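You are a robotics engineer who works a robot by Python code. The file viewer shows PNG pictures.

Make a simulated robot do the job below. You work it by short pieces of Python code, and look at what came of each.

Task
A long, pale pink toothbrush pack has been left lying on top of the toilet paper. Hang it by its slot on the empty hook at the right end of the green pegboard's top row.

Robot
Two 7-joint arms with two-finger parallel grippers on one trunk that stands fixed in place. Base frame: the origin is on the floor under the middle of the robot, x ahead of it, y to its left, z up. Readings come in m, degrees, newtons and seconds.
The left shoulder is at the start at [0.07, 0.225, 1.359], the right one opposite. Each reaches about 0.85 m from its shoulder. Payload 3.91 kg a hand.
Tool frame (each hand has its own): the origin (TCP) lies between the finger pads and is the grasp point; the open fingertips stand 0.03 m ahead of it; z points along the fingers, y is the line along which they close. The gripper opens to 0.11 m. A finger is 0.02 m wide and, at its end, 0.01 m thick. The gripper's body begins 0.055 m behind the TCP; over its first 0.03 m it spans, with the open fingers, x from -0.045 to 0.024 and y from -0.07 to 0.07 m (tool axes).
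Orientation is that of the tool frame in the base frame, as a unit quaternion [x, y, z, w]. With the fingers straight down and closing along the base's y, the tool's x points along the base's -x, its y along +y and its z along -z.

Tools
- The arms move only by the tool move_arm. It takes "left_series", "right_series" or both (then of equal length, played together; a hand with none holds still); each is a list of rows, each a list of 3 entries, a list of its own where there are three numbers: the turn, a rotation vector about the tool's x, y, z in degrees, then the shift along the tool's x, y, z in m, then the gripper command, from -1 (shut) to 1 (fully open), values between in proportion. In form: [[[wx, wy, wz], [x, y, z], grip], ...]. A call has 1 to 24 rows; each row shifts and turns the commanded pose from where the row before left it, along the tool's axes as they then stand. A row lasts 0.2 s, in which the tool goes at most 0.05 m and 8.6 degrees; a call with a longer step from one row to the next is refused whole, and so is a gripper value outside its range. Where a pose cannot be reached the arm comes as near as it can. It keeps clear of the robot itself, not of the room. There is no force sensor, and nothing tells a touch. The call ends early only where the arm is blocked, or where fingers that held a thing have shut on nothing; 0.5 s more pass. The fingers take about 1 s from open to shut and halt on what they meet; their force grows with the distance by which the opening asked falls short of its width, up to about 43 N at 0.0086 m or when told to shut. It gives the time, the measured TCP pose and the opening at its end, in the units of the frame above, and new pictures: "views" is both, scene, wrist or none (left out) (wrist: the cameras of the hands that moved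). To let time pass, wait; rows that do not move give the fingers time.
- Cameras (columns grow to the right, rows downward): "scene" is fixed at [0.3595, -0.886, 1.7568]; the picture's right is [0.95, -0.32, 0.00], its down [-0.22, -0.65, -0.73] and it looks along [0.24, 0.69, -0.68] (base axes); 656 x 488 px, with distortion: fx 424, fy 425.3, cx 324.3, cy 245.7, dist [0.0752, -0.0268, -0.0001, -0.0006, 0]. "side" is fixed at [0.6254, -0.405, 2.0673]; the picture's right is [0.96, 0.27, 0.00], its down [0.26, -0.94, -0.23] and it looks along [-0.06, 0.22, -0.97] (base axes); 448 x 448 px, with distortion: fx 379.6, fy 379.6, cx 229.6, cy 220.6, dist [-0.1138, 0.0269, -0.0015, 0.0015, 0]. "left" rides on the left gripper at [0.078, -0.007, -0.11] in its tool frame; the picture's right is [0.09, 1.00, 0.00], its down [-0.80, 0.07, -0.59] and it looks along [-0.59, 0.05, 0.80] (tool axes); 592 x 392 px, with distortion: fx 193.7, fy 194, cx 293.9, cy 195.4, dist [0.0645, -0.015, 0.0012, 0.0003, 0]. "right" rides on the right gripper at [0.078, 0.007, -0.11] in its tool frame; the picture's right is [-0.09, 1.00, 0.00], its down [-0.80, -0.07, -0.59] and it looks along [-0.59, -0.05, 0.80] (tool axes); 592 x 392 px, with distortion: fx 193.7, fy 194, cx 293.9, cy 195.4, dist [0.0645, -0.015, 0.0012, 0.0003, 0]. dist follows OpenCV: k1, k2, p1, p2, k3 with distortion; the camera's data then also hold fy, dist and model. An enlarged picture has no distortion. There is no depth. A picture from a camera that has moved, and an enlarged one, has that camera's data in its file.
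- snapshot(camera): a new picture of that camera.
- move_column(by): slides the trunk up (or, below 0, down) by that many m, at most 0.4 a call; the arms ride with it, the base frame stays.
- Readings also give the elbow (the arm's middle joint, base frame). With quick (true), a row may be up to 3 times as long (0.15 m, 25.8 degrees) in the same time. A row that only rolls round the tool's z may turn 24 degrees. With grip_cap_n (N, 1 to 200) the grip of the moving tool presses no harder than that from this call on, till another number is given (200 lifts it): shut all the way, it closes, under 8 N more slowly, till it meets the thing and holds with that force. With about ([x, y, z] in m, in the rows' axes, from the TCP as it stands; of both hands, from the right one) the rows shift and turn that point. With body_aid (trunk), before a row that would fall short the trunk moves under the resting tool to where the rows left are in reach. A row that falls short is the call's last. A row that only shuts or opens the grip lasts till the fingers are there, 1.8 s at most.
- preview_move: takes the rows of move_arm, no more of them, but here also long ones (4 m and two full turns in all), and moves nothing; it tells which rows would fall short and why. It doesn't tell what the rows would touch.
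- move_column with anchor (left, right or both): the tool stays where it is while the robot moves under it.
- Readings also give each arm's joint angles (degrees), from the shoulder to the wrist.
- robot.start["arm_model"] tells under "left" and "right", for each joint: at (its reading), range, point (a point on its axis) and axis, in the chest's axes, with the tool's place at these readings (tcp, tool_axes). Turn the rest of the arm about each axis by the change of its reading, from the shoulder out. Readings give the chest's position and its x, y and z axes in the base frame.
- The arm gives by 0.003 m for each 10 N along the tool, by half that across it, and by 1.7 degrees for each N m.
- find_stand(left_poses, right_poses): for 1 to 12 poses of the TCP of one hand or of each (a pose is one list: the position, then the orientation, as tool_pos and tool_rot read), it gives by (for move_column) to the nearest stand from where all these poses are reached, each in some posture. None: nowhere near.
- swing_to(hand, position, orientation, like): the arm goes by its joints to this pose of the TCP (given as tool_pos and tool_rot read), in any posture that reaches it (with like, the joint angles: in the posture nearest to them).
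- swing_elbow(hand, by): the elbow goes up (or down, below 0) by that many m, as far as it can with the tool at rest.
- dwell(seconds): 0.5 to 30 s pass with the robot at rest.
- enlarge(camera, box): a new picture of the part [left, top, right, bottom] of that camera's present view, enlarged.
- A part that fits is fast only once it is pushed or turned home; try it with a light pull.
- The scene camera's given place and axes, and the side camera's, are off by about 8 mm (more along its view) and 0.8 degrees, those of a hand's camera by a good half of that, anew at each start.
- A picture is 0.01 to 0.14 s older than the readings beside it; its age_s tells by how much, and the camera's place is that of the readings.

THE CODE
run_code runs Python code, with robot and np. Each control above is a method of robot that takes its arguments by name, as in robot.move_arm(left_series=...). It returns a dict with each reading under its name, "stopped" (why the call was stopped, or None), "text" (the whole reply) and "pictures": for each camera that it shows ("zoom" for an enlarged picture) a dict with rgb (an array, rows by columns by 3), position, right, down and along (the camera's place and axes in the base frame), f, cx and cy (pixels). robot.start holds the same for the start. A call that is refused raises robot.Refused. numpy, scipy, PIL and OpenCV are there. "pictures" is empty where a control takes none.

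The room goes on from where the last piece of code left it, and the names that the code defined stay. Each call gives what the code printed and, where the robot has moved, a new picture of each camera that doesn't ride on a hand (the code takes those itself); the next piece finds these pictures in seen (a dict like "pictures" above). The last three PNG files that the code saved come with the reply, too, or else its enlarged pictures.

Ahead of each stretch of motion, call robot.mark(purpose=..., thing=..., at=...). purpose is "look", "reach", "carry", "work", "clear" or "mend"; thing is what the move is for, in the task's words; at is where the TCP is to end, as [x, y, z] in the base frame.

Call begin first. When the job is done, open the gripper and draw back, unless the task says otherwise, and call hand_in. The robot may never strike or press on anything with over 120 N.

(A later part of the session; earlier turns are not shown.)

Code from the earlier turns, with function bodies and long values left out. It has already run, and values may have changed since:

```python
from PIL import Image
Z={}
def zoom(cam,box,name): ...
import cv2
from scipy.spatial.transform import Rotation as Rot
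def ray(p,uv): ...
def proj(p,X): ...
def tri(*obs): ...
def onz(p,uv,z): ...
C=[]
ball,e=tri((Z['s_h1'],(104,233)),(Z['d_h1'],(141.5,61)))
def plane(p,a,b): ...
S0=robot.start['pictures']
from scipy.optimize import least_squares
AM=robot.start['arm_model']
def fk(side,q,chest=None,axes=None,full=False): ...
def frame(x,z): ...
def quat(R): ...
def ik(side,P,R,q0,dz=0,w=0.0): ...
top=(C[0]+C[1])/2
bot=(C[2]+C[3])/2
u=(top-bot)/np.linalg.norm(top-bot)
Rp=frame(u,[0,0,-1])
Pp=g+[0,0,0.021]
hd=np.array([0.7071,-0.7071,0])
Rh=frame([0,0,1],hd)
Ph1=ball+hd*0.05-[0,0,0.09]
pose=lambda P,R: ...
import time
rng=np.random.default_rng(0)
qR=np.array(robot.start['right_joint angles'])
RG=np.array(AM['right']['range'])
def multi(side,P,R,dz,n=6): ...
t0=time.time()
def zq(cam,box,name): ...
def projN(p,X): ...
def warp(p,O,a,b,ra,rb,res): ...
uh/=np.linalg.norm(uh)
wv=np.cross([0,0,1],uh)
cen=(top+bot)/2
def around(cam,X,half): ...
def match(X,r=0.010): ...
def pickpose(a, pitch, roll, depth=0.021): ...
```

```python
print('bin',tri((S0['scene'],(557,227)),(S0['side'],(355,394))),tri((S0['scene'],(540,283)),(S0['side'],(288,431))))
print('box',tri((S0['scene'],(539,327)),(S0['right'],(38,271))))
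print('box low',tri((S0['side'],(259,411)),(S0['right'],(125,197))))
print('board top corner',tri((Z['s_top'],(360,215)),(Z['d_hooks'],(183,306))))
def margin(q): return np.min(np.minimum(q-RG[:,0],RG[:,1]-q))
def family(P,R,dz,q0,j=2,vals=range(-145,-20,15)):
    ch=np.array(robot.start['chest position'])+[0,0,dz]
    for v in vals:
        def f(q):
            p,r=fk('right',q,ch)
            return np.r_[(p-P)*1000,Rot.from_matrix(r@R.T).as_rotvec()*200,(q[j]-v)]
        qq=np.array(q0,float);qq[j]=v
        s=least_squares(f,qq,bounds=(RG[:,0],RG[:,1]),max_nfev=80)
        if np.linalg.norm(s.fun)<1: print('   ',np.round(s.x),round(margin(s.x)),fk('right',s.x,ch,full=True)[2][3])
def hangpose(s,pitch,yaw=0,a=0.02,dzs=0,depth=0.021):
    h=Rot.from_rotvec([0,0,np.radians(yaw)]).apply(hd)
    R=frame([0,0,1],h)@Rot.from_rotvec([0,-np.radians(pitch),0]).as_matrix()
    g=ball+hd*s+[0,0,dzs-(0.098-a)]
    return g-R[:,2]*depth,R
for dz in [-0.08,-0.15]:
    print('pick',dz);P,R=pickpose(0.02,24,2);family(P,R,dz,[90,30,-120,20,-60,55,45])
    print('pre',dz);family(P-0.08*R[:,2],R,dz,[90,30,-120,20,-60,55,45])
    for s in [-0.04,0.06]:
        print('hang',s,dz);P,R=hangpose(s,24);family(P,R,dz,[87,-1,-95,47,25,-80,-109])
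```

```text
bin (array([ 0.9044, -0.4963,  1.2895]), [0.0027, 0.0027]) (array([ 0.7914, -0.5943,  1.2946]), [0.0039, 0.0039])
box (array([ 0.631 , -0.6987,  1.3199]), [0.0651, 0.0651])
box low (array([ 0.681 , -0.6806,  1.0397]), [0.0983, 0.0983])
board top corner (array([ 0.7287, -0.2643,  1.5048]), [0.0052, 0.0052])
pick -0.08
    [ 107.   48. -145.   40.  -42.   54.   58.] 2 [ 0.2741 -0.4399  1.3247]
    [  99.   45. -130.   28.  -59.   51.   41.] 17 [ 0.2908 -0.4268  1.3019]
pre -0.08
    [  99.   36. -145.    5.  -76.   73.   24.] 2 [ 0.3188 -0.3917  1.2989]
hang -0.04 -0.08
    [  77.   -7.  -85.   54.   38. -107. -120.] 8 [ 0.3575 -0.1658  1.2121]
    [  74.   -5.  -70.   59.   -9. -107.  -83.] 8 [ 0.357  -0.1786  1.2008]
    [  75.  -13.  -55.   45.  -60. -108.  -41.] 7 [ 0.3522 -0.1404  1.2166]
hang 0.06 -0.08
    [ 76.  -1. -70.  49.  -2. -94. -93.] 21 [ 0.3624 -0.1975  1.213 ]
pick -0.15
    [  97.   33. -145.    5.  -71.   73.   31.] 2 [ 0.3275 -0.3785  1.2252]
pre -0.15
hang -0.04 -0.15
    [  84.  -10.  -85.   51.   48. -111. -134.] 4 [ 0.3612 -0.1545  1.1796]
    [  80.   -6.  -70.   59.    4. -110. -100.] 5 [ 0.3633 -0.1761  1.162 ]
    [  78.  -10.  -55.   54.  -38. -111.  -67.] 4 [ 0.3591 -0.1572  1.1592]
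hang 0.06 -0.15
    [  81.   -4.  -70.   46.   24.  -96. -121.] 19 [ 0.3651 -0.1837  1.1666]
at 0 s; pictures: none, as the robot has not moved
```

```python
def loc(X): return np.array([(X-cen)@uh,(X-cen)@wv,X[2]])
def onplane(p,uv,O,n):
    o,d=ray(p,uv);return o+d*((O-o)@n)/(d@n)
b1=onz(S0['right'],(125,197),1.0);b2=onz(S0['side'],(259,411),1.0);b3=onz(S0['scene'],(481,440),1.0)
print(loc(b1),loc(b2),loc(b3))
print(loc(onplane(S0['scene'],(539,327),b2,wv)),loc(onplane(S0['right'],(38,271),b1,wv)))
print('bin',loc(np.array([0.9044,-0.4963,1.2895])),loc(np.array([0.7914,-0.5943,1.2946])))
def best(P,R,dz,q0):
    ch=np.array(robot.start['chest position'])+[0,0,dz]
    def f(q):
        p,r=fk('right',q,ch)
        m=np.minimum(q-RG[:,0],RG[:,1]-q)
        return np.r_[(p-P)*3000,Rot.from_matrix(r@R.T).as_rotvec()*600,np.exp(-m/12)*3]
    s=least_squares(f,np.array(q0,float),bounds=(RG[:,0],RG[:,1]),max_nfev=100)
    return s.x,np.linalg.norm(s.fun[:6])/3
for a in [0.02,0.04]:
 for pitch in [20,30,40]:
  for dz in [0,-0.05,-0.1]:
    out=[]
    P,R=pickpose(a,pitch,2)
    for PP in [P,P+[0,0,0.04],P+[0,0,0.08]-0.02*wv]:
        q,e=best(PP,R,dz,[99,45,-130,28,-59,51,41]);out.append((round(margin(q)),round(e)))
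    for s in [-0.03,0.06]:
      for yaw in [0,15]:
        P,R=hangpose(s,pitch,yaw,a);q,e=best(P,R,dz,[76,-1,-70,49,-2,-94,-93]);out.append((round(margin(q)),round(e)))
    print(a,pitch,dz,out)
```

```text
[0.1908 0.1629 1.    ] [-0.0094  0.1758  1.    ] [0.0504 0.1614 1.    ]
[-0.0355  0.1758  1.2263] [0.1905 0.1629 1.2472]
bin [-0.2051  0.1691  1.2895] [-0.0559  0.1577  1.2946]
0.02 20 0 [(16, 0), (16, 0), (20, 0), (14, 0), (22, 0), (20, 0), (33, 0)]
0.02 20 -0.05 [(16, 0), (13, 0), (15, 0), (11, 0), (19, 0), (21, 0), (31, 0)]
0.02 20 -0.1 [(11, 0), (5, 0), (9, 0), (9, 0), (17, 0), (21, 0), (30, 0)]
0.02 30 0 [(25, 0), (25, 0), (26, 0), (15, 0), (22, 0), (20, 0), (31, 0)]
0.02 30 -0.05 [(25, 0), (22, 0), (21, 0), (11, 0), (19, 0), (20, 0), (31, 0)]
0.02 30 -0.1 [(22, 0), (17, 0), (16, 0), (8, 0), (16, 0), (20, 0), (29, 0)]
0.02 40 0 [(29, 0), (32, 0), (33, 0), (15, 0), (21, 0), (18, 0), (27, 0)]
0.02 40 -0.05 [(32, 0), (29, 0), (27, 0), (11, 0), (17, 0), (18, 0), (26, 0)]
0.02 40 -0.1 [(29, 0), (25, 0), (22, 0), (8, 0), (13, 0), (17, 0), (24, 0)]
0.04 20 0 [(18, 0), (18, 0), (19, 0), (13, 0), (21, 0), (21, 0), (33, 0)]
0.04 20 -0.05 [(17, 0), (13, 0), (14, 0), (10, 0), (18, 0), (22, 0), (31, 0)]
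0.04 20 -0.1 [(12, 0), (5, 0), (9, 0), (8, 0), (16, 0), (20, 0), (29, 0)]
0.04 30 0 [(26, 0), (25, 0), (25, 0), (13, 0), (21, 0), (20, 0), (31, 0)]
0.04 30 -0.05 [(25, 0), (22, 0), (20, 0), (10, 0), (17, 0), (20, 0), (30, 0)]
0.04 30 -0.1 [(21, 0), (16, 0), (14, 0), (7, 0), (14, 0), (19, 0), (27, 0)]
0.04 40 0 [(29, 0), (31, 0), (32, 0), (13, 0), (19, 0), (18, 0), (27, 0)]
0.04 40 -0.05 [(31, 0), (28, 0), (26, 0), (10, 0), (15, 0), (18, 0), (25, 0)]
0.04 40 -0.1 [(28, 0), (23, 0), (20, 0), (7, 0), (12, 0), (17, 0), (23, 0)]
at 0 s; pictures: none, as the robot has not moved
```

```python
def cur(r,side): return np.array(r[side+'_tool_pos']),Rot.from_quat(r[side+'_tool_rot']).as_matrix()
def row(P0,R0,P1,R1,g):
    return [[float(v) for v in np.degrees(Rot.from_matrix(R0.T@R1).as_rotvec())],[float(v) for v in R0.T@(P1-P0)],float(g)]
last=robot.start
P0,R0=cur(last,'right')
Pg,Rg=pickpose(0.025,28,2)
Ppre=Pg+[0,0,0.09]-0.025*wv+0.02*uh
for P in [Ppre,Pg]:
    print(P,robot.preview_move(right_series=[row(P0,R0,P,Rg,1)])['text'])
    print(robot.find_stand(right_poses=[pose(P,Rg)])['text'])
    for dz in [0,-0.04,-0.08]:
        q,e=best(P,Rg,dz,[99,45,-130,28,-59,51,41]);ch=np.array(robot.start['chest position'])+[0,0,dz]
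        pts=fk('right',q,ch,full=True)[2]
        print(dz,np.round(q),round(e,2),np.linalg.norm(pts[5]-pts[1]))
qpre,e=best(Ppre,Rg,0,[99,45,-130,28,-59,51,41])
for t in np.linspace(0,1,11):
    p,r,pts=fk('right',qR+(qpre-qR)*t,full=True);print(round(t,1),p,loc(p),r[:,2],pts[3])
```

```text
[ 0.5832 -0.5441  1.1255] every row is in reach
by: 0.0
0 [ 106.   60. -122.   47.  -62.   40.   40.] 0.0 0.5891322388135792
-0.04 [ 112.   59. -126.   46.  -66.   42.   39.] 0.0 0.5860625225631485
-0.08 [ 118.   56. -131.   44.  -70.   45.   38.] 0.0 0.5857137718647216
[ 0.615  -0.5474  1.0355] right hand would fall short: row 1 (row 1: joint 1 at its end (1 is at the shoulder); short by 0.032 m and 3.0 degrees; another posture of the arm reaches the last pose; with body_aid the robot looks for a place from which the rows are in reach)
by: -0.1
0 [  87.   48. -123.   27.  -46.   51.   46.] 0.0 0.6315715975260219
-0.04 [  93.   49. -123.   29.  -53.   50.   42.] 0.0 0.6229558494116664
-0.08 [  99.   49. -125.   30.  -59.   50.   40.] 0.0 0.6168191416417704
0.0 [ 0.374  -0.2305  1.385 ] [-0.0208 -0.3949  1.385 ] [ 0.0036  0.0001 -1.    ] [ 0.1107 -0.3801  1.612 ]
0.1 [ 0.3951 -0.314   1.4155] [ 0.0236 -0.3212  1.4155] [ 0.1624  0.1705 -0.9719] [ 0.0666 -0.4203  1.586 ]
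0.2 [ 0.4006 -0.3997  1.4191] [ 0.0807 -0.257   1.4191] [ 0.314   0.3074 -0.8983] [ 0.0344 -0.4555  1.5468]
0.3 [ 0.4015 -0.4736  1.3914] [ 0.1325 -0.2043  1.3914] [ 0.4325  0.4102 -0.803 ] [ 0.018  -0.4843  1.4994]
0.4 [ 0.4083 -0.5244  1.3381] [ 0.1639 -0.1638  1.3381] [ 0.5058  0.4864 -0.7125] [ 0.019  -0.5057  1.4502]
0.5 [ 0.4261 -0.5473  1.2714] [ 0.1677 -0.135   1.2714] [ 0.5324  0.5443 -0.6483] [ 0.0369 -0.5191  1.4055]
0.6 [ 0.4535 -0.5459  1.2051] [ 0.1474 -0.1166  1.2051] [ 0.5178  0.586  -0.6233] [ 0.0688 -0.5244  1.3711]
0.7 [ 0.4858 -0.5308  1.15  ] [ 0.114  -0.1042  1.15  ] [ 0.4727  0.6026 -0.6431] [ 0.1099 -0.522   1.3513]
0.8 [ 0.5188 -0.5172  1.1137] [ 0.081  -0.0903  1.1137] [ 0.4142  0.5756 -0.7051] [ 0.1544 -0.5125  1.3485]
0.9 [ 0.5513 -0.5189  1.1026] [ 0.0594 -0.0661  1.1026] [ 0.366   0.4836 -0.7951] [ 0.1965 -0.4968  1.3627]
1.0 [ 0.5832 -0.5441  1.1255] [ 0.0549 -0.0256  1.1255] [ 0.3522  0.312  -0.8824] [ 0.2307 -0.4759  1.3922]
at 0 s; pictures: scene, side
```

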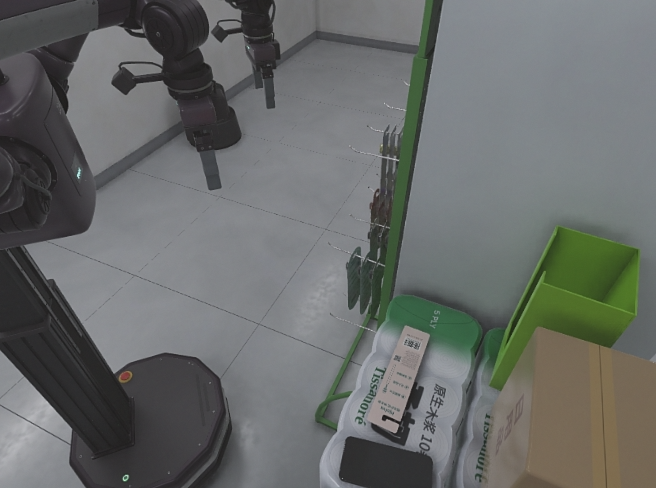

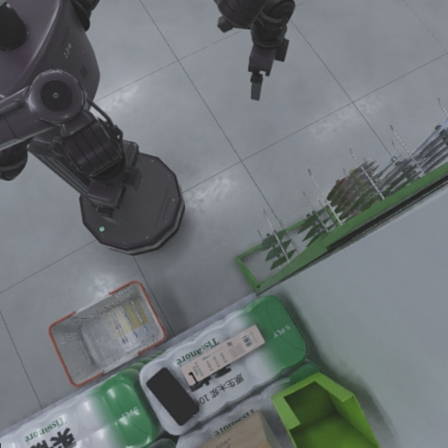

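```python
from PIL import ImageDraw
def fingerpts(P,R,w):
    return [P+R@np.array([x,s*(w/2+t),0.03]) for s in(-1,1) for x in(-0.01,0.01) for t in(0,0.01)]
def overlay(p,pts,name,sc=2,lines=()):
    im=Image.fromarray(p['rgb']);im=im.resize((im.width*sc,im.height*sc),Image.LANCZOS);d=ImageDraw.Draw(im)
    for X in pts:
        a,b=(projN(p,np.array(X))+0.5)*sc-0.5;d.ellipse([a-2,b-2,a+2,b+2],outline=(255,0,0))
    for L in lines:
        d.line([tuple((projN(p,np.array(X))+0.5)*sc-0.5) for X in L],fill=(0,255,255))
    im.save(name+'.png')
PL,RL=cur(last,'left')
p=around('scene',P0+R0@[0,0,0.0],55);Z['c_sr']=p;overlay(p,fingerpts(P0,R0,0.11),'c1')
p=around('scene',PL+RL@[0,0,0.01],35);Z['c_sl']=p;overlay(p,fingerpts(PL,RL,0.11),'c2')
p=around('side',PL+RL@[0,0,0.01],37);Z['c_dl']=p;overlay(p,fingerpts(PL,RL,0.11),'c3')
```

```text
at 0 s; pictures: c1.png, c2.png, c3.png
```

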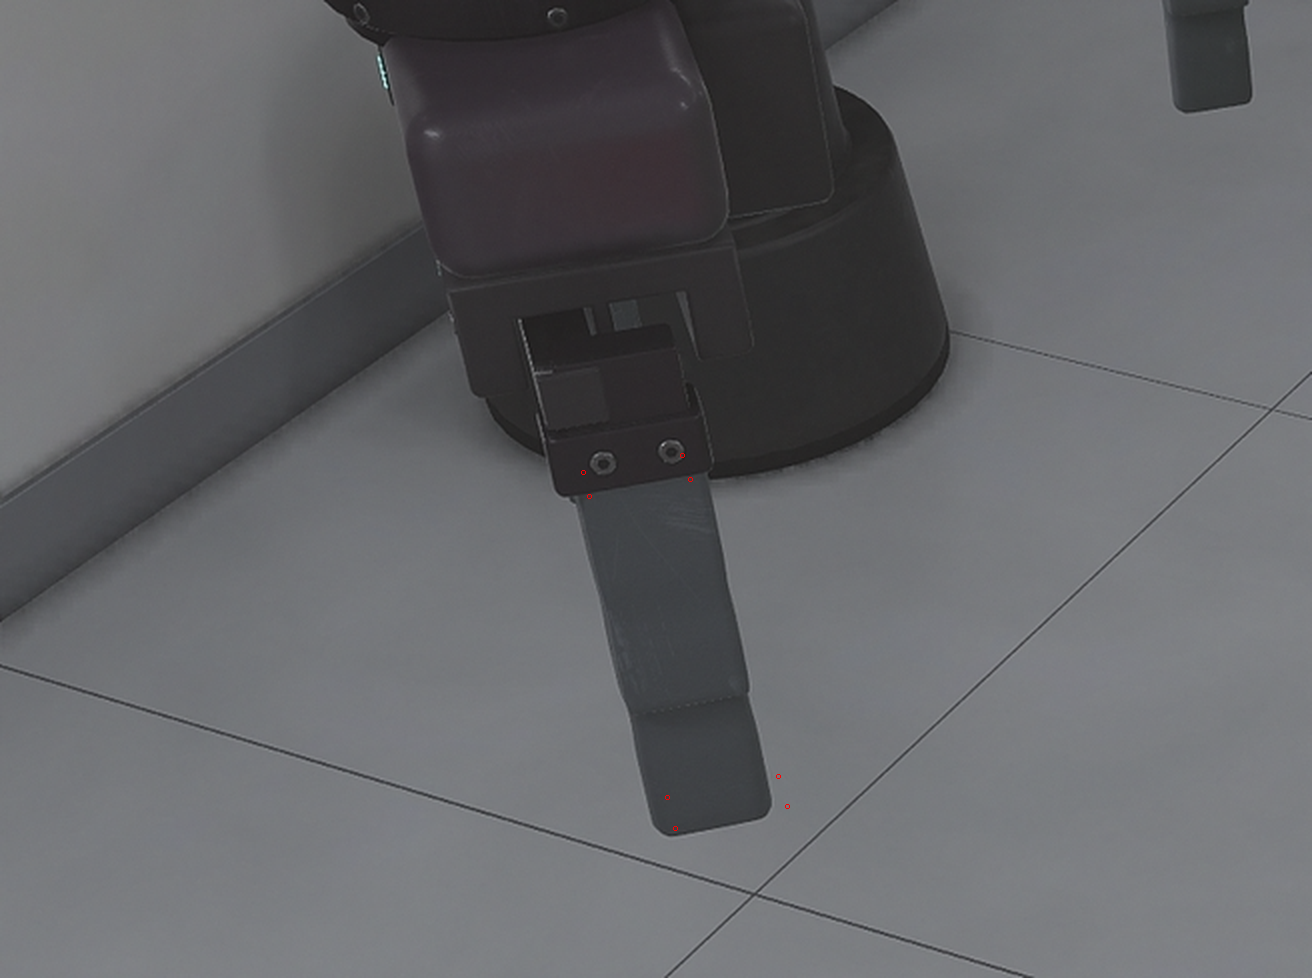

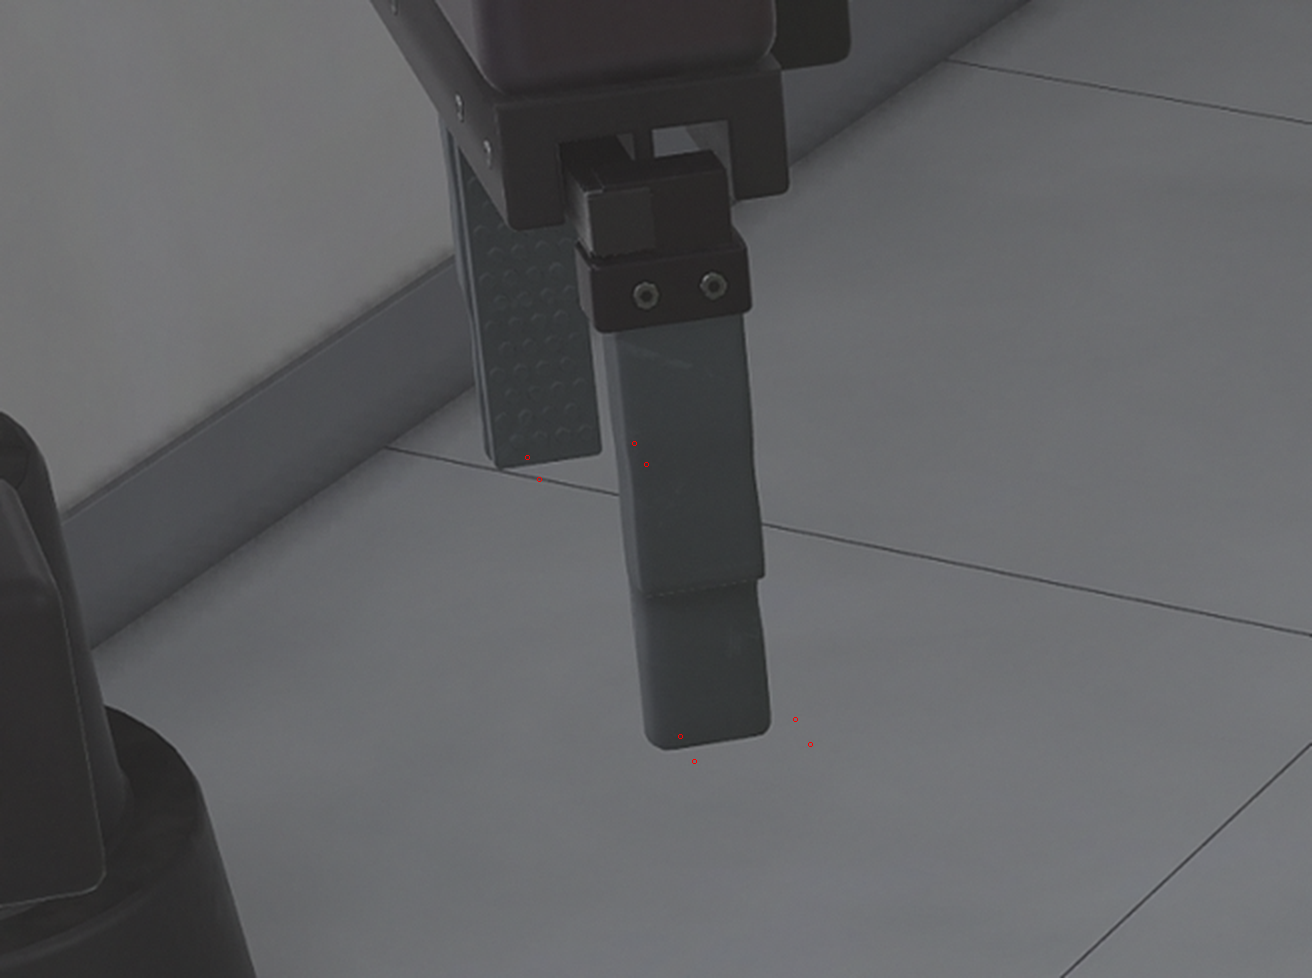

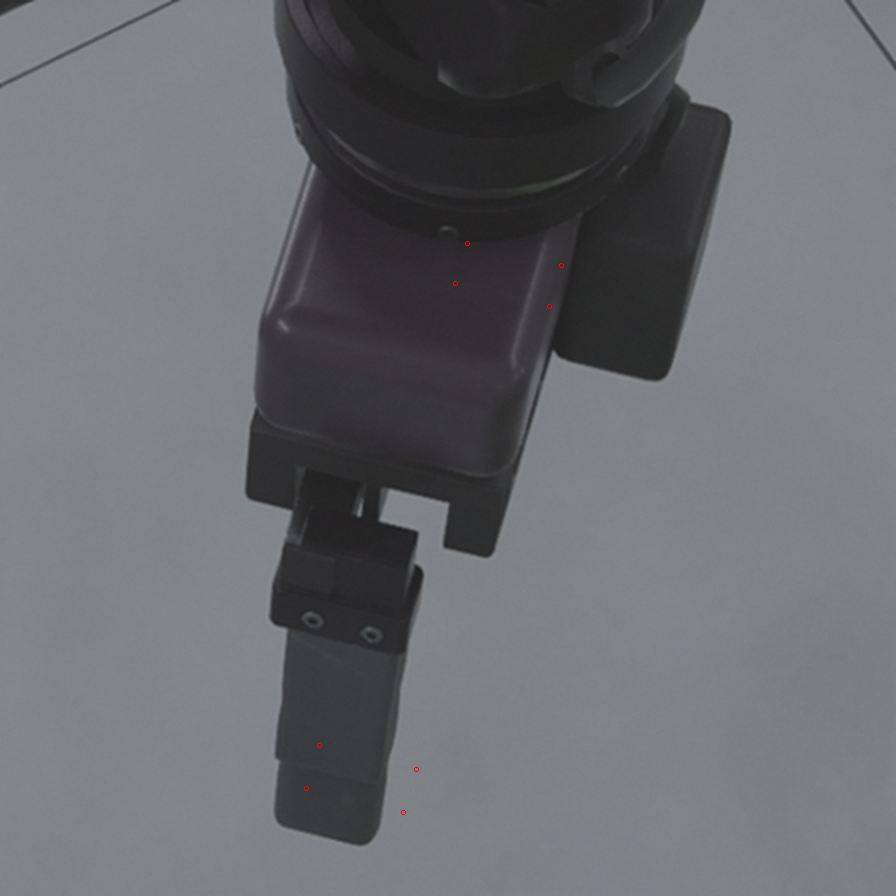

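```python
ST={}  # state at which each picture was taken
for k in Z: ST[k]=last
def zs(cam,box,name):
    p=zq(cam,box,name);ST[name]=last;p['cam']=cam;return p
p=zs('right',[120,120,280,226],'r0_a');overlay(p,fingerpts(P0,R0,0.11)+C,'c1')
p=zs('right',[320,50,560,209],'r0_b');overlay(p,fingerpts(P0,R0,0.11),'c2')
p=zs('right',[290,140,410,220],'r0_c');overlay(p,fingerpts(P0,R0,0.11)+[[0.6448,-0.0948,0.9764]],'c3')
```

```text
at 0 s; pictures: c1.png, c2.png, c3.png
```

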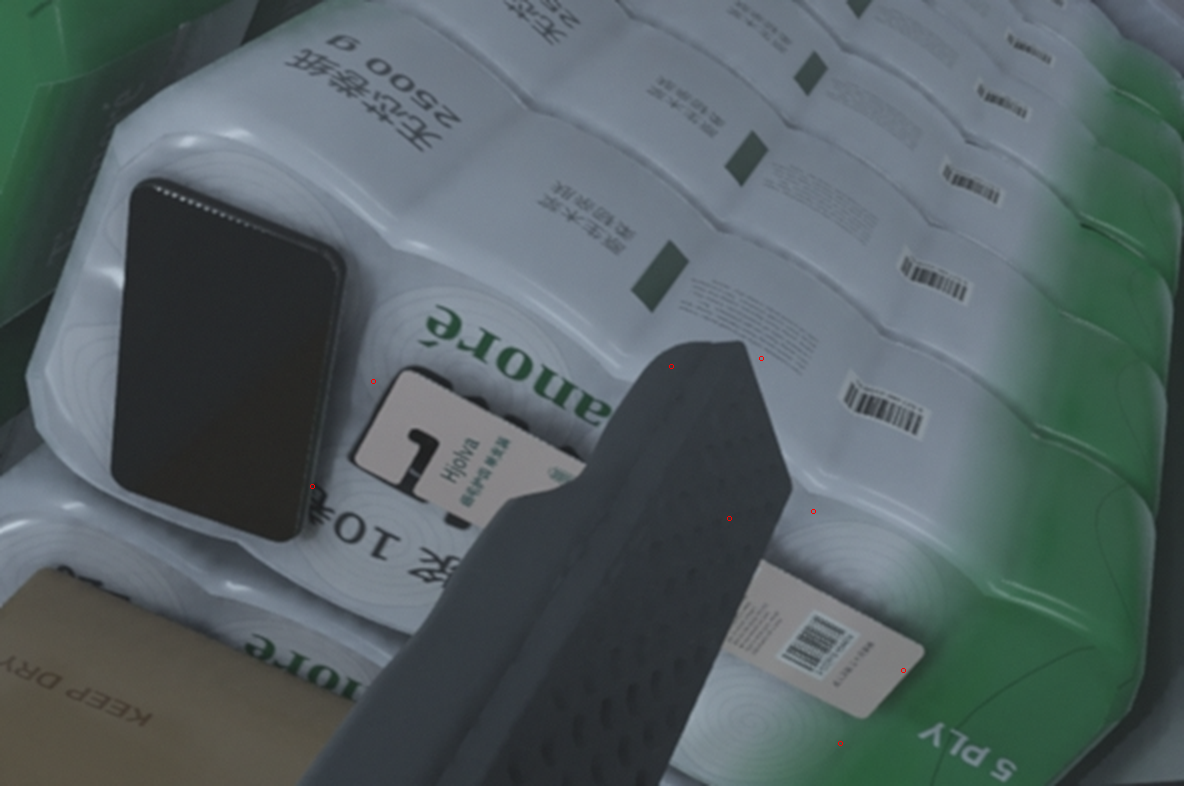

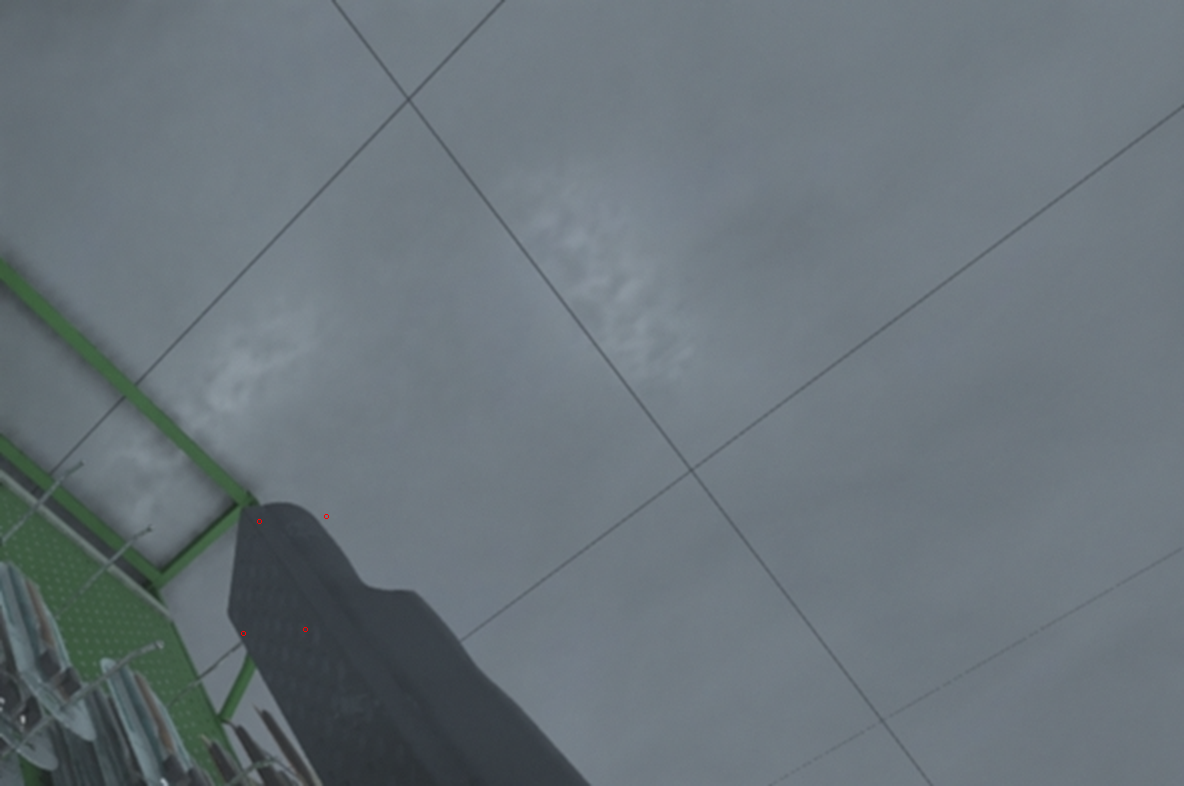

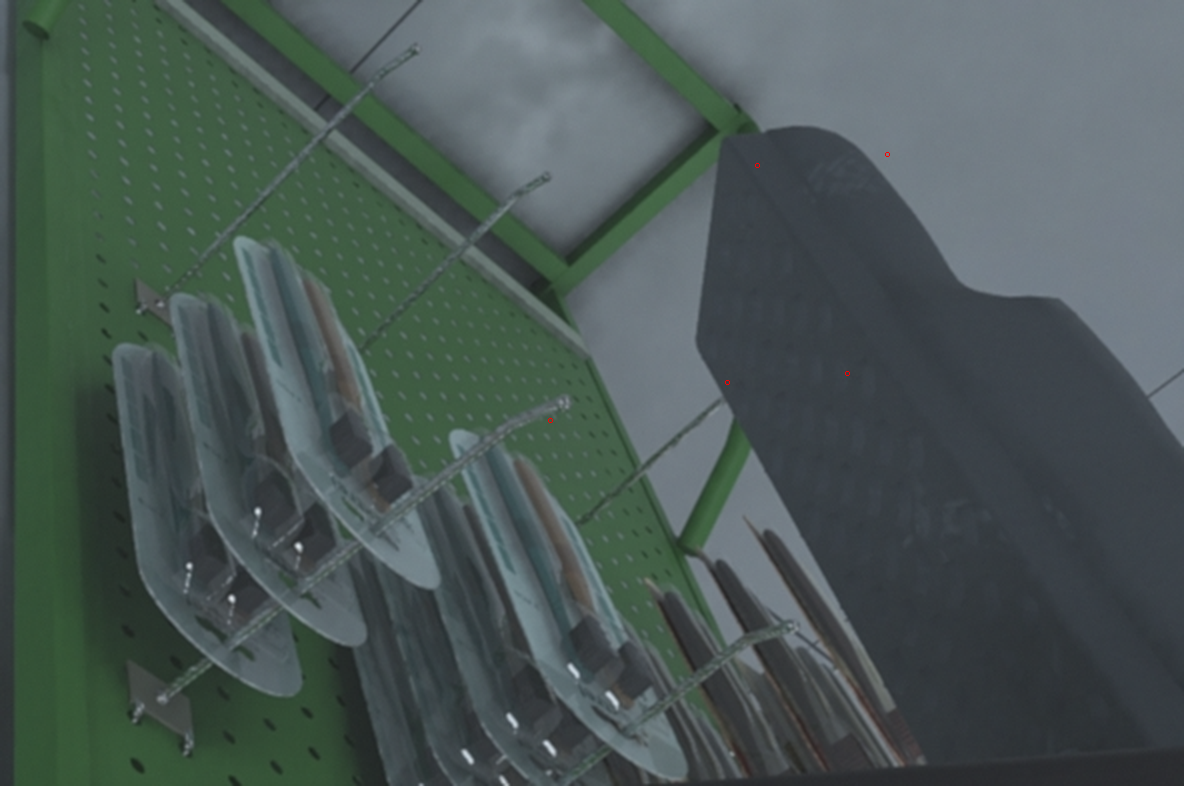

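```python
p=zs('side',[204,123,278,197],'dF1');p=zs('side',[313,67,387,141],'dF2');p=zs('scene',[204,283,313,364],'sF1')
p=zs('left',[300,19,400,85],'lF1');p=zs('left',[353,118,453,184],'lF2')
def cross_pt(p,uv,r=70):
    g=cv2.GaussianBlur(cv2.cvtColor(p['rgb'],cv2.COLOR_RGB2GRAY).astype(np.float32),(0,0),1.2)
    X=onz(p,uv,0);best_=[]
    from scipy.ndimage import map_coordinates
    for a,b in((uh,wv),(wv,uh)):
        sc=np.linalg.norm(projN(p,X+0.01*a)-projN(p,X))/0.01
        ts=np.linspace(-r/sc,r/sc,80);os_=np.arange(-0.02,0.02,0.0002)
        uvs=projN(p,X+ts[None,:,None]*a+os_[:,None,None]*b)
        v=map_coordinates(g,[uvs[...,1],uvs[...,0]],order=1,mode='nearest').mean(1)
        best_.append(os_[np.argmin(v)]*b)
    return projN(p,X+best_[0]+best_[1])
def h2(uv): return ((uv[0]+.5)/2-.5,(uv[1]+.5)/2-.5)
def guess(name,cam,uv): return projN(Z[name],onz(S0[cam],uv,0))
for k in Z:
    if 'cam' not in Z[k]:
        pos=Z[k]['position'];Z[k]['cam']=min(S0,key=lambda c:np.linalg.norm(S0[c]['position']-pos))
OBS=[]
for nm,pt,uv in [('dF1','F1',guess('dF1','side',(241,160))),('dF2','F2',guess('dF2','side',(350,104))),('sF1','F1',guess('sF1','scene',(258,323))),
   ('c_sr','F2',h2((755,893))),('lF1','F1',guess('lF1','left',(350,52))),('lF2','F2',guess('lF2','left',(403,150.5))),('r0_b','F1',h2((409,99))),('r0_b','F2',h2((692,470)))]:
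    c=cross_pt(Z[nm],uv,35);print(nm,pt,np.array(uv),c,onz(Z[nm],c,0));OBS.append((nm,pt,c,0.7))
OBS+=[('c_sr','F3',h2((1272,409)),1),('r0_b','F3',h2((883,719)),1)]
for i,(a,b) in enumerate([((208,389),(47,268)),((315,432),(85,348)),((346,54),(343,96)),((437,85),(384,167))]):
    OBS+=[('s_pack',f'C{i}',a,2),('d_pack',f'C{i}',b,2)]
OBS+=[('r0_a','C0',h2((407,367)),1.5),('r0_a','C1',h2((351,462)),1.5),('r0_a','C2',h2((927,648)),1.5),('r0_a','C3',h2((866,721)),1.5)]
OBS+=[('s_h1','ball',(104,233),1),('d_h1','ball',(141.5,61),1),
      ('s_low','H21',(230,161),1),('d_hooks','H21',(67,247),1),('r0_c','H21',h2((565,402)),1),
      ('s_low','H22',(301,77),1),('d_h1','H22',(107,188),1),('r0_c','H22',h2((792,626)),1),
      ('s_low','H31',(236,378),1),('d_hooks','H31',(56,289),1),('r0_c','H31',h2((415,49)),1),
      ('s_low','H32',(276,317),1),('d_hooks','H32',(99,267),1),('r0_c','H32',h2((547,177)),1)]
# tool-fixed points: (picture, hand, key, uv, sigma)
TOBS=[('c_sr','right','scrA',h2((602,463)),1),('c_sr','right','scrB',h2((671,451)),1),('c_sr','right','tipO',h2((714,827)),2),
      ('c_sl','left','scrA',h2((646,296)),2),('c_sl','left','scrB',h2((713,286)),2),('c_sl','left','tipO',h2((711,743)),3),
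      ('c_dl','left','scrA',h2((312,620)),1),('c_dl','left','scrB',h2((371,634)),1),('c_dl','left','tipO',h2((326,836)),3),
      ('r0_a','right','m+',h2((742,341)),2),('r0_a','right','m-',h2((793,487)),2),('r0_c','right','p+',h2((723,137)),2),('r0_c','right','p-',h2((695,343)),2)]
def toolpt(key,w,tp):
    sx,sy,sz,oy,oz,hw,tz=tp
    return {'scrA':[sx,-w/2-sy,sz],'scrB':[-sx,-w/2-sy,sz],'scrC':[sx,w/2+sy,sz],'scrD':[-sx,w/2+sy,sz],'tipO':[0,-w/2-oy,oz],'tipP':[0,w/2+oy,oz],
            'm+':[hw,-w/2,tz],'m-':[-hw,-w/2,tz],'p+':[hw,w/2,tz],'p-':[-hw,w/2,tz]}[key]
tp0=np.array([0.0055,0.018,-0.04,0.009,0.029,0.0095,0.03]);tps=np.array([0.003,0.005,0.01,0.001,0.001,0.001,0.0005])
CAMS=['scene','side','right','left'];COR={c:np.zeros(6) for c in CAMS}
def fix(p,c=None):
    c=COR[p['cam']] if c is None else c
    M=np.c_[p['right'],p['down'],p['along']];M2=M@Rot.from_rotvec(c[3:]).as_matrix()
    q=dict(p);q['position']=p['position']+M@c[:3];q['right'],q['down'],q['along']=M2.T;return q
def BA(verbose=True):
    global PTS,TP
    names=sorted({o[1] for o in OBS})
    X0=np.array([tri(*[(Z[o[0]],o[2]) for o in OBS if o[1]==n])[0] for n in names])
    def f(x):
        cor={c:x[6*i:6*i+6] for i,c in enumerate(CAMS)};tp=x[24:31];X=dict(zip(names,x[31:].reshape(-1,3)))
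        F={k:fix(Z[k],cor[Z[k]['cam']]) for k in {o[0] for o in OBS}|{o[0] for o in TOBS}}
        r=[(projN(F[k],X[n])-uv)/s for k,n,uv,s in OBS]
        for k,h,key,uv,s in TOBS:
            P,R=cur(ST[k],h);r.append((projN(F[k],P+R@toolpt(key,ST[k][h+'_gripper_width'],tp))-uv)/s)
        for c in CAMS:
            k=1 if c in('scene','side') else 0.6
            r.append(cor[c]/(k*np.array([.006,.006,.01,.009,.009,.009])))
        r.append((tp-tp0)/tps);r.append(np.array([X[n][2]/0.001 for n in names if n[0]=='F']))
        return np.concatenate(r)
    s=least_squares(f,np.r_[np.zeros(24),tp0,X0.ravel()],x_scale=0.01)
    cov=np.linalg.inv(s.jac.T@s.jac);sd=np.sqrt(np.diag(cov))
    for i,c in enumerate(CAMS):COR[c]=s.x[6*i:6*i+6];print(c,COR[c][:3],np.degrees(COR[c][3:]))
    TP=s.x[24:31];PTS=dict(zip(names,s.x[31:].reshape(-1,3)));print('tp',TP,'cost',s.cost,len(s.fun)-len(s.x))
    for n,d in zip(names,sd[31:].reshape(-1,3)):print(n,PTS[n],d)
    res=s.fun[:2*(len(OBS)+len(TOBS))].reshape(-1,2)
    for o,r in zip(OBS+TOBS,res):
        if np.linalg.norm(r)>1.5:print('res',o[:3],r)
BA()
```

```text
dF1 F1 [223.7981 225.2042] [225.5505 231.0055] [0.4629 0.4316 0.    ]
dF2 F2 [219.7244 228.1164] [233.8057 217.5698] [1.0218 0.9968 0.    ]
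sF1 F1 [323.9189 241.961 ] [328.8238 248.603 ] [0.4677 0.4517 0.    ]
c_sr F2 [377.25 446.25] [376.7585 446.7039] [0.446  1.5871 0.    ]
lF1 F1 [296.2137 192.7259] [293.3539 189.4315] [0.4734 0.4524 0.    ]
lF2 F2 [301.0879 194.5018] [296.3254 195.7419] [1.0395 1.0175 0.    ]
r0_b F1 [204.25  49.25] [203.7979  49.2542] [0.47   0.4249 0.    ]
r0_b F2 [345.75 234.75] [345.1912 234.7214] [1.024  0.9857 0.    ]
scene [-0.0224  0.0021  0.0166] [ 3.2106 -0.6861  9.65  ]
side [0.0555 0.2109 0.0405] [ 13.9983   3.0798 -17.8412]
right [-0.046   0.0046  0.0318] [ 3.6937 17.6405 -1.1531]
left [-0.0287  0.0262 -0.0662] [ -6.8581  25.4236 -13.5692]
tp [ 0.0045  0.1263 -0.154   0.0011 -0.0157  0.0083  0.0403] cost 59545.91872927495 65
C0 [ 0.6118 -0.4498  0.8014] [0.0019 0.0015 0.0031]
C1 [ 0.6684 -0.4865  0.7706] [0.0021 0.0016 0.0032]
C2 [ 0.8022 -0.2333  0.7893] [0.0023 0.0017 0.0035]
C3 [ 0.8636 -0.2655  0.7613] [0.0025 0.0017 0.0037]
F1 [ 0.3742  0.7935 -0.0067] [0.0033 0.004  0.001 ]
F2 [0.6769 1.9059 0.0014] [0.0038 0.007  0.001 ]
F3 [1.2744 2.7259 0.0004] [0.0054 0.0101 0.001 ]
H21 [0.6737 0.1295 0.8623] [0.0017 0.0021 0.0027]
H22 [0.7577 0.2181 0.9051] [0.0013 0.0017 0.002 ]
H31 [0.6854 0.2746 0.3764] [0.0028 0.0037 0.0056]
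H32 [0.7866 0.4059 0.3327] [0.0031 0.0045 0.0061]
ball [0.7387 0.0121 1.248 ] [0.0007 0.0016 0.0015]
res ('dF1', 'F1', array([225.5505, 231.0055])) [24.6525 79.2533]
res ('dF2', 'F2', array([233.8057, 217.5698])) [-30.6493 -67.7241]
res ('sF1', 'F1', array([328.8238, 248.603 ])) [-106.8083  -33.7661]
res ('c_sr', 'F2', array([376.7585, 446.7039])) [144.5444  45.9832]
res ('lF1', 'F1', array([293.3539, 189.4315])) [-12.7832   1.349 ]
res ('lF2', 'F2', array([296.3254, 195.7419])) [17.7567  0.1033]
res ('r0_b', 'F1', array([203.7979,  49.2542])) [-50.3555  62.4149]
res ('r0_b', 'F2', array([345.1912, 234.7214])) [ 54.6254 -40.4808]
res ('c_sr', 'F3', (635.75, 204.25)) [ 5.7607 -9.6525]
res ('r0_b', 'F3', (441.25, 359.25)) [ -6.5566 -27.8653]
res ('s_pack', 'C0', (208, 389)) [77.1599 -7.5091]
res ('d_pack', 'C0', (47, 268)) [-45.6218 -53.0931]
res ('s_pack', 'C1', (315, 432)) [ 76.7965 -13.5979]
res ('d_pack', 'C1', (85, 348)) [-48.2356 -48.2733]
res ('s_pack', 'C2', (346, 54)) [34.1057 -7.0136]
res ('d_pack', 'C2', (343, 96)) [-18.6789 -16.3274]
res ('s_pack', 'C3', (437, 85)) [ 33.0344 -13.2039]
res ('d_pack', 'C3', (384, 167)) [-20.4865 -11.0447]
res ('r0_a', 'C0', (203.25, 183.25)) [ 19.8092 -17.9048]
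res ('r0_a', 'C1', (175.25, 230.75)) [ 22.3761 -21.8862]
res ('r0_a', 'C2', (463.25, 323.75)) [ 11.0197 -10.5324]
res ('r0_a', 'C3', (432.75, 360.25)) [ 12.3357 -14.9611]
res ('s_h1', 'ball', (104, 233)) [-22.9506  -9.9098]
res ('d_h1', 'ball', (141.5, 61)) [ 8.2307 35.8391]
res ('s_low', 'H21', (230, 161)) [-9.9988 12.3179]
res ('d_hooks', 'H21', (67, 247)) [ 11.7515 -12.3598]
res ('r0_c', 'H21', (282.25, 200.75)) [-4.8743  8.7488]
res ('s_low', 'H22', (301, 77)) [-50.9427  -5.1515]
res ('d_h1', 'H22', (107, 188)) [15.1786  4.7374]
res ('r0_c', 'H22', (395.75, 312.75)) [-26.9518   4.0735]
res ('s_low', 'H31', (236, 378)) [-5.3853  1.5185]
res ('d_hooks', 'H31', (56, 289)) [4.4886 1.1128]
res ('r0_c', 'H31', (207.25, 24.25)) [-2.091   2.3665]
res ('s_low', 'H32', (276, 317)) [-17.8604  -3.9682]
res ('d_hooks', 'H32', (99, 267)) [15.9823 12.8447]
res ('r0_c', 'H32', (273.25, 88.25)) [-9.3265  0.0509]
res ('c_sr', 'right', 'scrA') [8.9669 6.8799]
res ('c_sr', 'right', 'scrB') [9.3276 1.6628]
res ('c_sr', 'right', 'tipO') [ 6.7692 22.8246]
res ('c_sl', 'left', 'scrA') [-7.1909 -4.5214]
res ('c_sl', 'left', 'scrB') [-8.5154 -6.4447]
res ('c_sl', 'left', 'tipO') [-19.8852  30.2601]
res ('c_dl', 'left', 'scrA') [ 3.2528 -8.5712]
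res ('c_dl', 'left', 'scrB') [-2.7437 -2.2108]
res ('c_dl', 'left', 'tipO') [27.1944 -7.4613]
res ('r0_a', 'right', 'm+') [ -5.8626 -11.5355]
res ('r0_a', 'right', 'm-') [-13.9857  -6.5749]
res ('r0_c', 'right', 'p+') [13.3886 14.1905]
res ('r0_c', 'right', 'p-') [5.6348 8.0429]
at 0 s; pictures: 169_zoom.png, 170_zoom.png, 171_zoom.png
```

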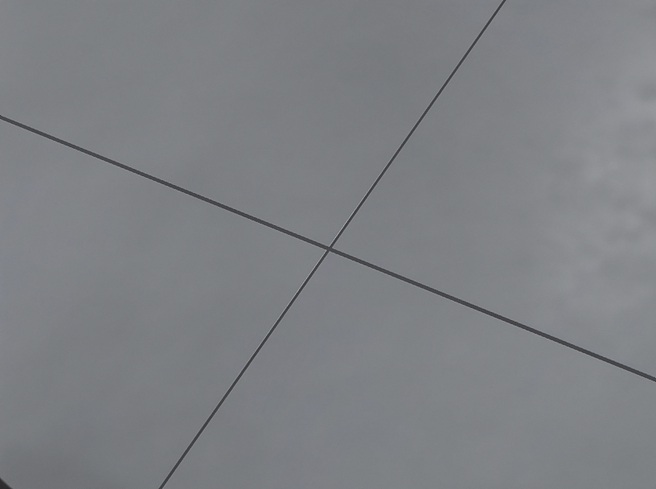

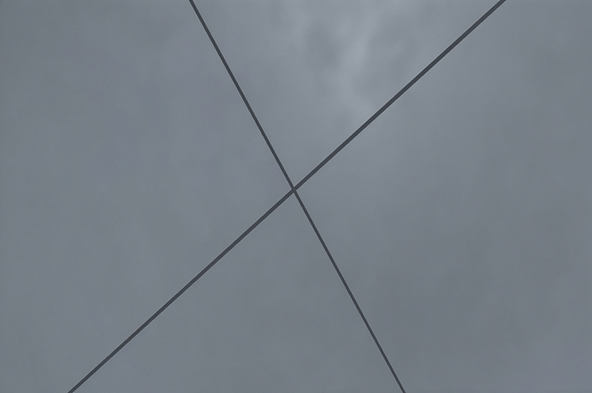

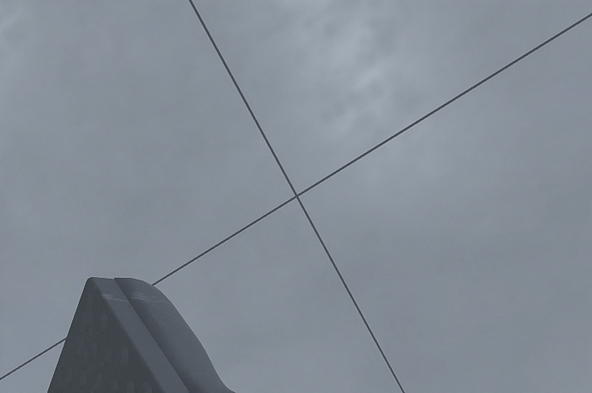

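```python
OBS=[(k,{'F2':'F4','F3':'F5'}[n],uv,s) if k=='c_sr' else (k,n,uv,s) for k,n,uv,s in OBS]
GRID={'F1':(0,0),'F2':(1,0),'F3':(2,0),'F4':(1,1),'F5':(2,1)}
def BA(show=None):
    global PTS,TP,GA
    names=sorted({o[1] for o in OBS if o[1] not in GRID})
    X0=np.array([tri(*[(Z[o[0]],o[2]) for o in OBS if o[1]==n])[0] for n in names])
    def f(x):
        cor={c:x[6*i:6*i+6] for i,c in enumerate(CAMS)};tp=x[24:31];gx,gy,ga,gp=x[31:35];X=dict(zip(names,x[35:].reshape(-1,3)))
        for n,(i,j) in GRID.items(): X[n]=np.array([gx+gp*(i*np.cos(ga)-j*np.sin(ga)),gy+gp*(i*np.sin(ga)+j*np.cos(ga)),0])
        F={k:fix(Z[k],cor[Z[k]['cam']]) for k in {o[0] for o in OBS}|{o[0] for o in TOBS}}
        r=[(projN(F[k],X[n])-uv)/s for k,n,uv,s in OBS]
        for k,h,key,uv,s in TOBS:
            P,R=cur(ST[k],h);r.append((projN(F[k],P+R@toolpt(key,ST[k][h+'_gripper_width'],tp))-uv)/s)
        for c in CAMS:
            k=1 if c in('scene','side') else 0.6
            r.append(cor[c]/(k*np.array([.006,.006,.01,.009,.009,.009])))
        r.append((tp-tp0)/tps);r.append(np.array([(gp-0.8)/0.001]))
        return np.concatenate(r)
    s=least_squares(f,np.r_[np.zeros(24),tp0,0.467,0.44,np.pi/4,0.8,X0.ravel()],x_scale=0.01,loss='soft_l1',f_scale=1.5)
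    cov=np.linalg.inv(s.jac.T@s.jac);sd=np.sqrt(np.diag(cov))
    for i,c in enumerate(CAMS):COR[c]=s.x[6*i:6*i+6];print(c,COR[c][:3],np.degrees(COR[c][3:]))
    TP=s.x[24:31];PTS=dict(zip(names,s.x[35:].reshape(-1,3)));GA=s.x[33];print('tp',TP,'grid',s.x[31:35],np.degrees(GA),'cost',s.cost,len(s.fun)-len(s.x))
    for n,d in zip(names,sd[35:].reshape(-1,3)):print(n,PTS[n],d)
    res=s.fun[:2*(len(OBS)+len(TOBS))].reshape(-1,2)
    for o,r in zip(OBS+TOBS,res):
        if np.linalg.norm(r)>1.5:print('res',o[:3],r)
BA()
```

```text
scene [-0.0031 -0.0039  0.003 ] [-0.242   0.3153  0.6286]
side [ 0.0029 -0.0044  0.0049] [ 0.2367  0.3052 -0.0983]
right [ 0.0006  0.003  -0.0008] [0.1029 0.5444 0.4105]
left [-0.0004 -0.0001  0.0003] [-0.0419  0.1934 -0.4486]
tp [ 0.0055  0.017  -0.0494  0.0094  0.0293  0.0095  0.0299] grid [0.4722 0.4488 0.7932 0.7991] 45.446542531158926 cost 12.548020772330352 68
C0 [ 0.5435 -0.5762  0.9946] [0.0014 0.0015 0.0022]
C1 [ 0.5834 -0.6162  0.9976] [0.0015 0.0016 0.0021]
C2 [ 0.7091 -0.4105  0.9895] [0.0017 0.0013 0.0024]
C3 [ 0.7498 -0.4493  0.9898] [0.0018 0.0013 0.0024]
H21 [ 0.6501 -0.0798  0.9648] [0.0013 0.0011 0.002 ]
H22 [0.7526 0.0079 0.9661] [0.001  0.0011 0.0017]
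H31 [ 0.6589 -0.0751  0.6423] [0.0018 0.0016 0.0031]
H32 [ 0.7305 -0.0092  0.6412] [0.0019 0.0018 0.0033]
ball [ 0.7247 -0.0295  1.2186] [0.0007 0.0013 0.0013]
at 0 s; pictures: none, as the robot has not moved
```

```python
def upd():
    global C,top,bot,cen,uh,wv,u,ball
    C=[PTS[f'C{i}'] for i in range(4)];top=(C[0]+C[1])/2;bot=(C[2]+C[3])/2;cen=(top+bot)/2
    u=(top-bot)/np.linalg.norm(top-bot);uh=np.array([u[0],u[1],0]);uh/=np.linalg.norm(uh);wv=np.cross([0,0,1],uh);ball=PTS['ball']
upd()
def pickpose(a,pitch,roll,depth=0.021):
    g=cen+a*u
    R=Rot.from_rotvec(uh*np.radians(roll)).as_matrix()@frame(uh,[0,0,-1])@Rot.from_rotvec([0,-np.radians(pitch),0]).as_matrix()
    return g-R[:,2]*depth,R
Pg,Rg=pickpose(0.025,28,1)
Ppre=Pg+[0,0,0.115]-0.008*wv+0.012*uh
qpre,e=best(Ppre,Rg,0,[99,45,-130,28,-59,51,41]);print(Pg,Ppre,qpre,e)
for dz in [0,-0.06]: print(best(Pg,Rg,dz,qpre))
print('min z',min(fk('right',qR+(qpre-qR)*t)[0][2] for t in np.linspace(0,1,21)))
robot.mark(purpose='reach',thing='pale pink toothbrush pack',at=[float(v) for v in Pg])
last=robot.swing_to(hand='right',position=[float(v) for v in Ppre],orientation=[float(v) for v in quat(Rg)],like=[float(v) for v in qpre])
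print(last['text'])
def snap(cam,name):
    p=robot.snapshot(camera=cam)['pictures'][cam];p['cam']=cam;Z[name]=p;ST[name]=last;return p
overlay(fix(snap('right','r1')),C,'c1')
```

```text
[ 0.6216 -0.5375  1.0121] [ 0.6075 -0.5403  1.1271] [ 102.0946   51.6919 -124.4719   35.1383  -61.2438   47.558    39.9967] 0.0018318150290341213
(array([  83.4812,   44.8807, -125.5972,   24.4894,  -38.5921,   53.817 ,
         52.5363]), np.float64(0.0038386721855741116))
(array([  92.1657,   46.9528, -124.082 ,   27.7412,  -52.0491,   51.3856,
         44.1748]), np.float64(0.002691344964536933))
min z 1.0821732949803575
t: 5.2
left_tool_pos: [0.5589, 0.1332, 1.3252]
left_tool_rot: [0.0, 1.0, 0.001, -0.001]
left_gripper_width: 0.1101
left_joint angles: [136.7, 11.0, -130.0, 69.5, -83.8, 51.7, 134.5]
left_elbow: [0.2809, 0.2674, 1.5684]
right_tool_pos: [0.6094, -0.5433, 1.1266]
right_tool_rot: [-0.373, 0.895, 0.088, 0.226]
right_gripper_width: 0.11
right_joint angles: [101.7, 52.3, -121.7, 35.1, -63.7, 45.9, 38.0]
right_elbow: [0.2644, -0.4506, 1.3905]
trunk travel left (down, up): [-0.854, 0.086]
chest position: [0.0065, -0.0034, 1.3591]
chest axes: [[1.0, 0.0, -0.0048], [0.0, 1.0, 0.0019], [0.0048, -0.0019, 1.0]]
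at 5 s; pictures: scene, side, c1.png
```

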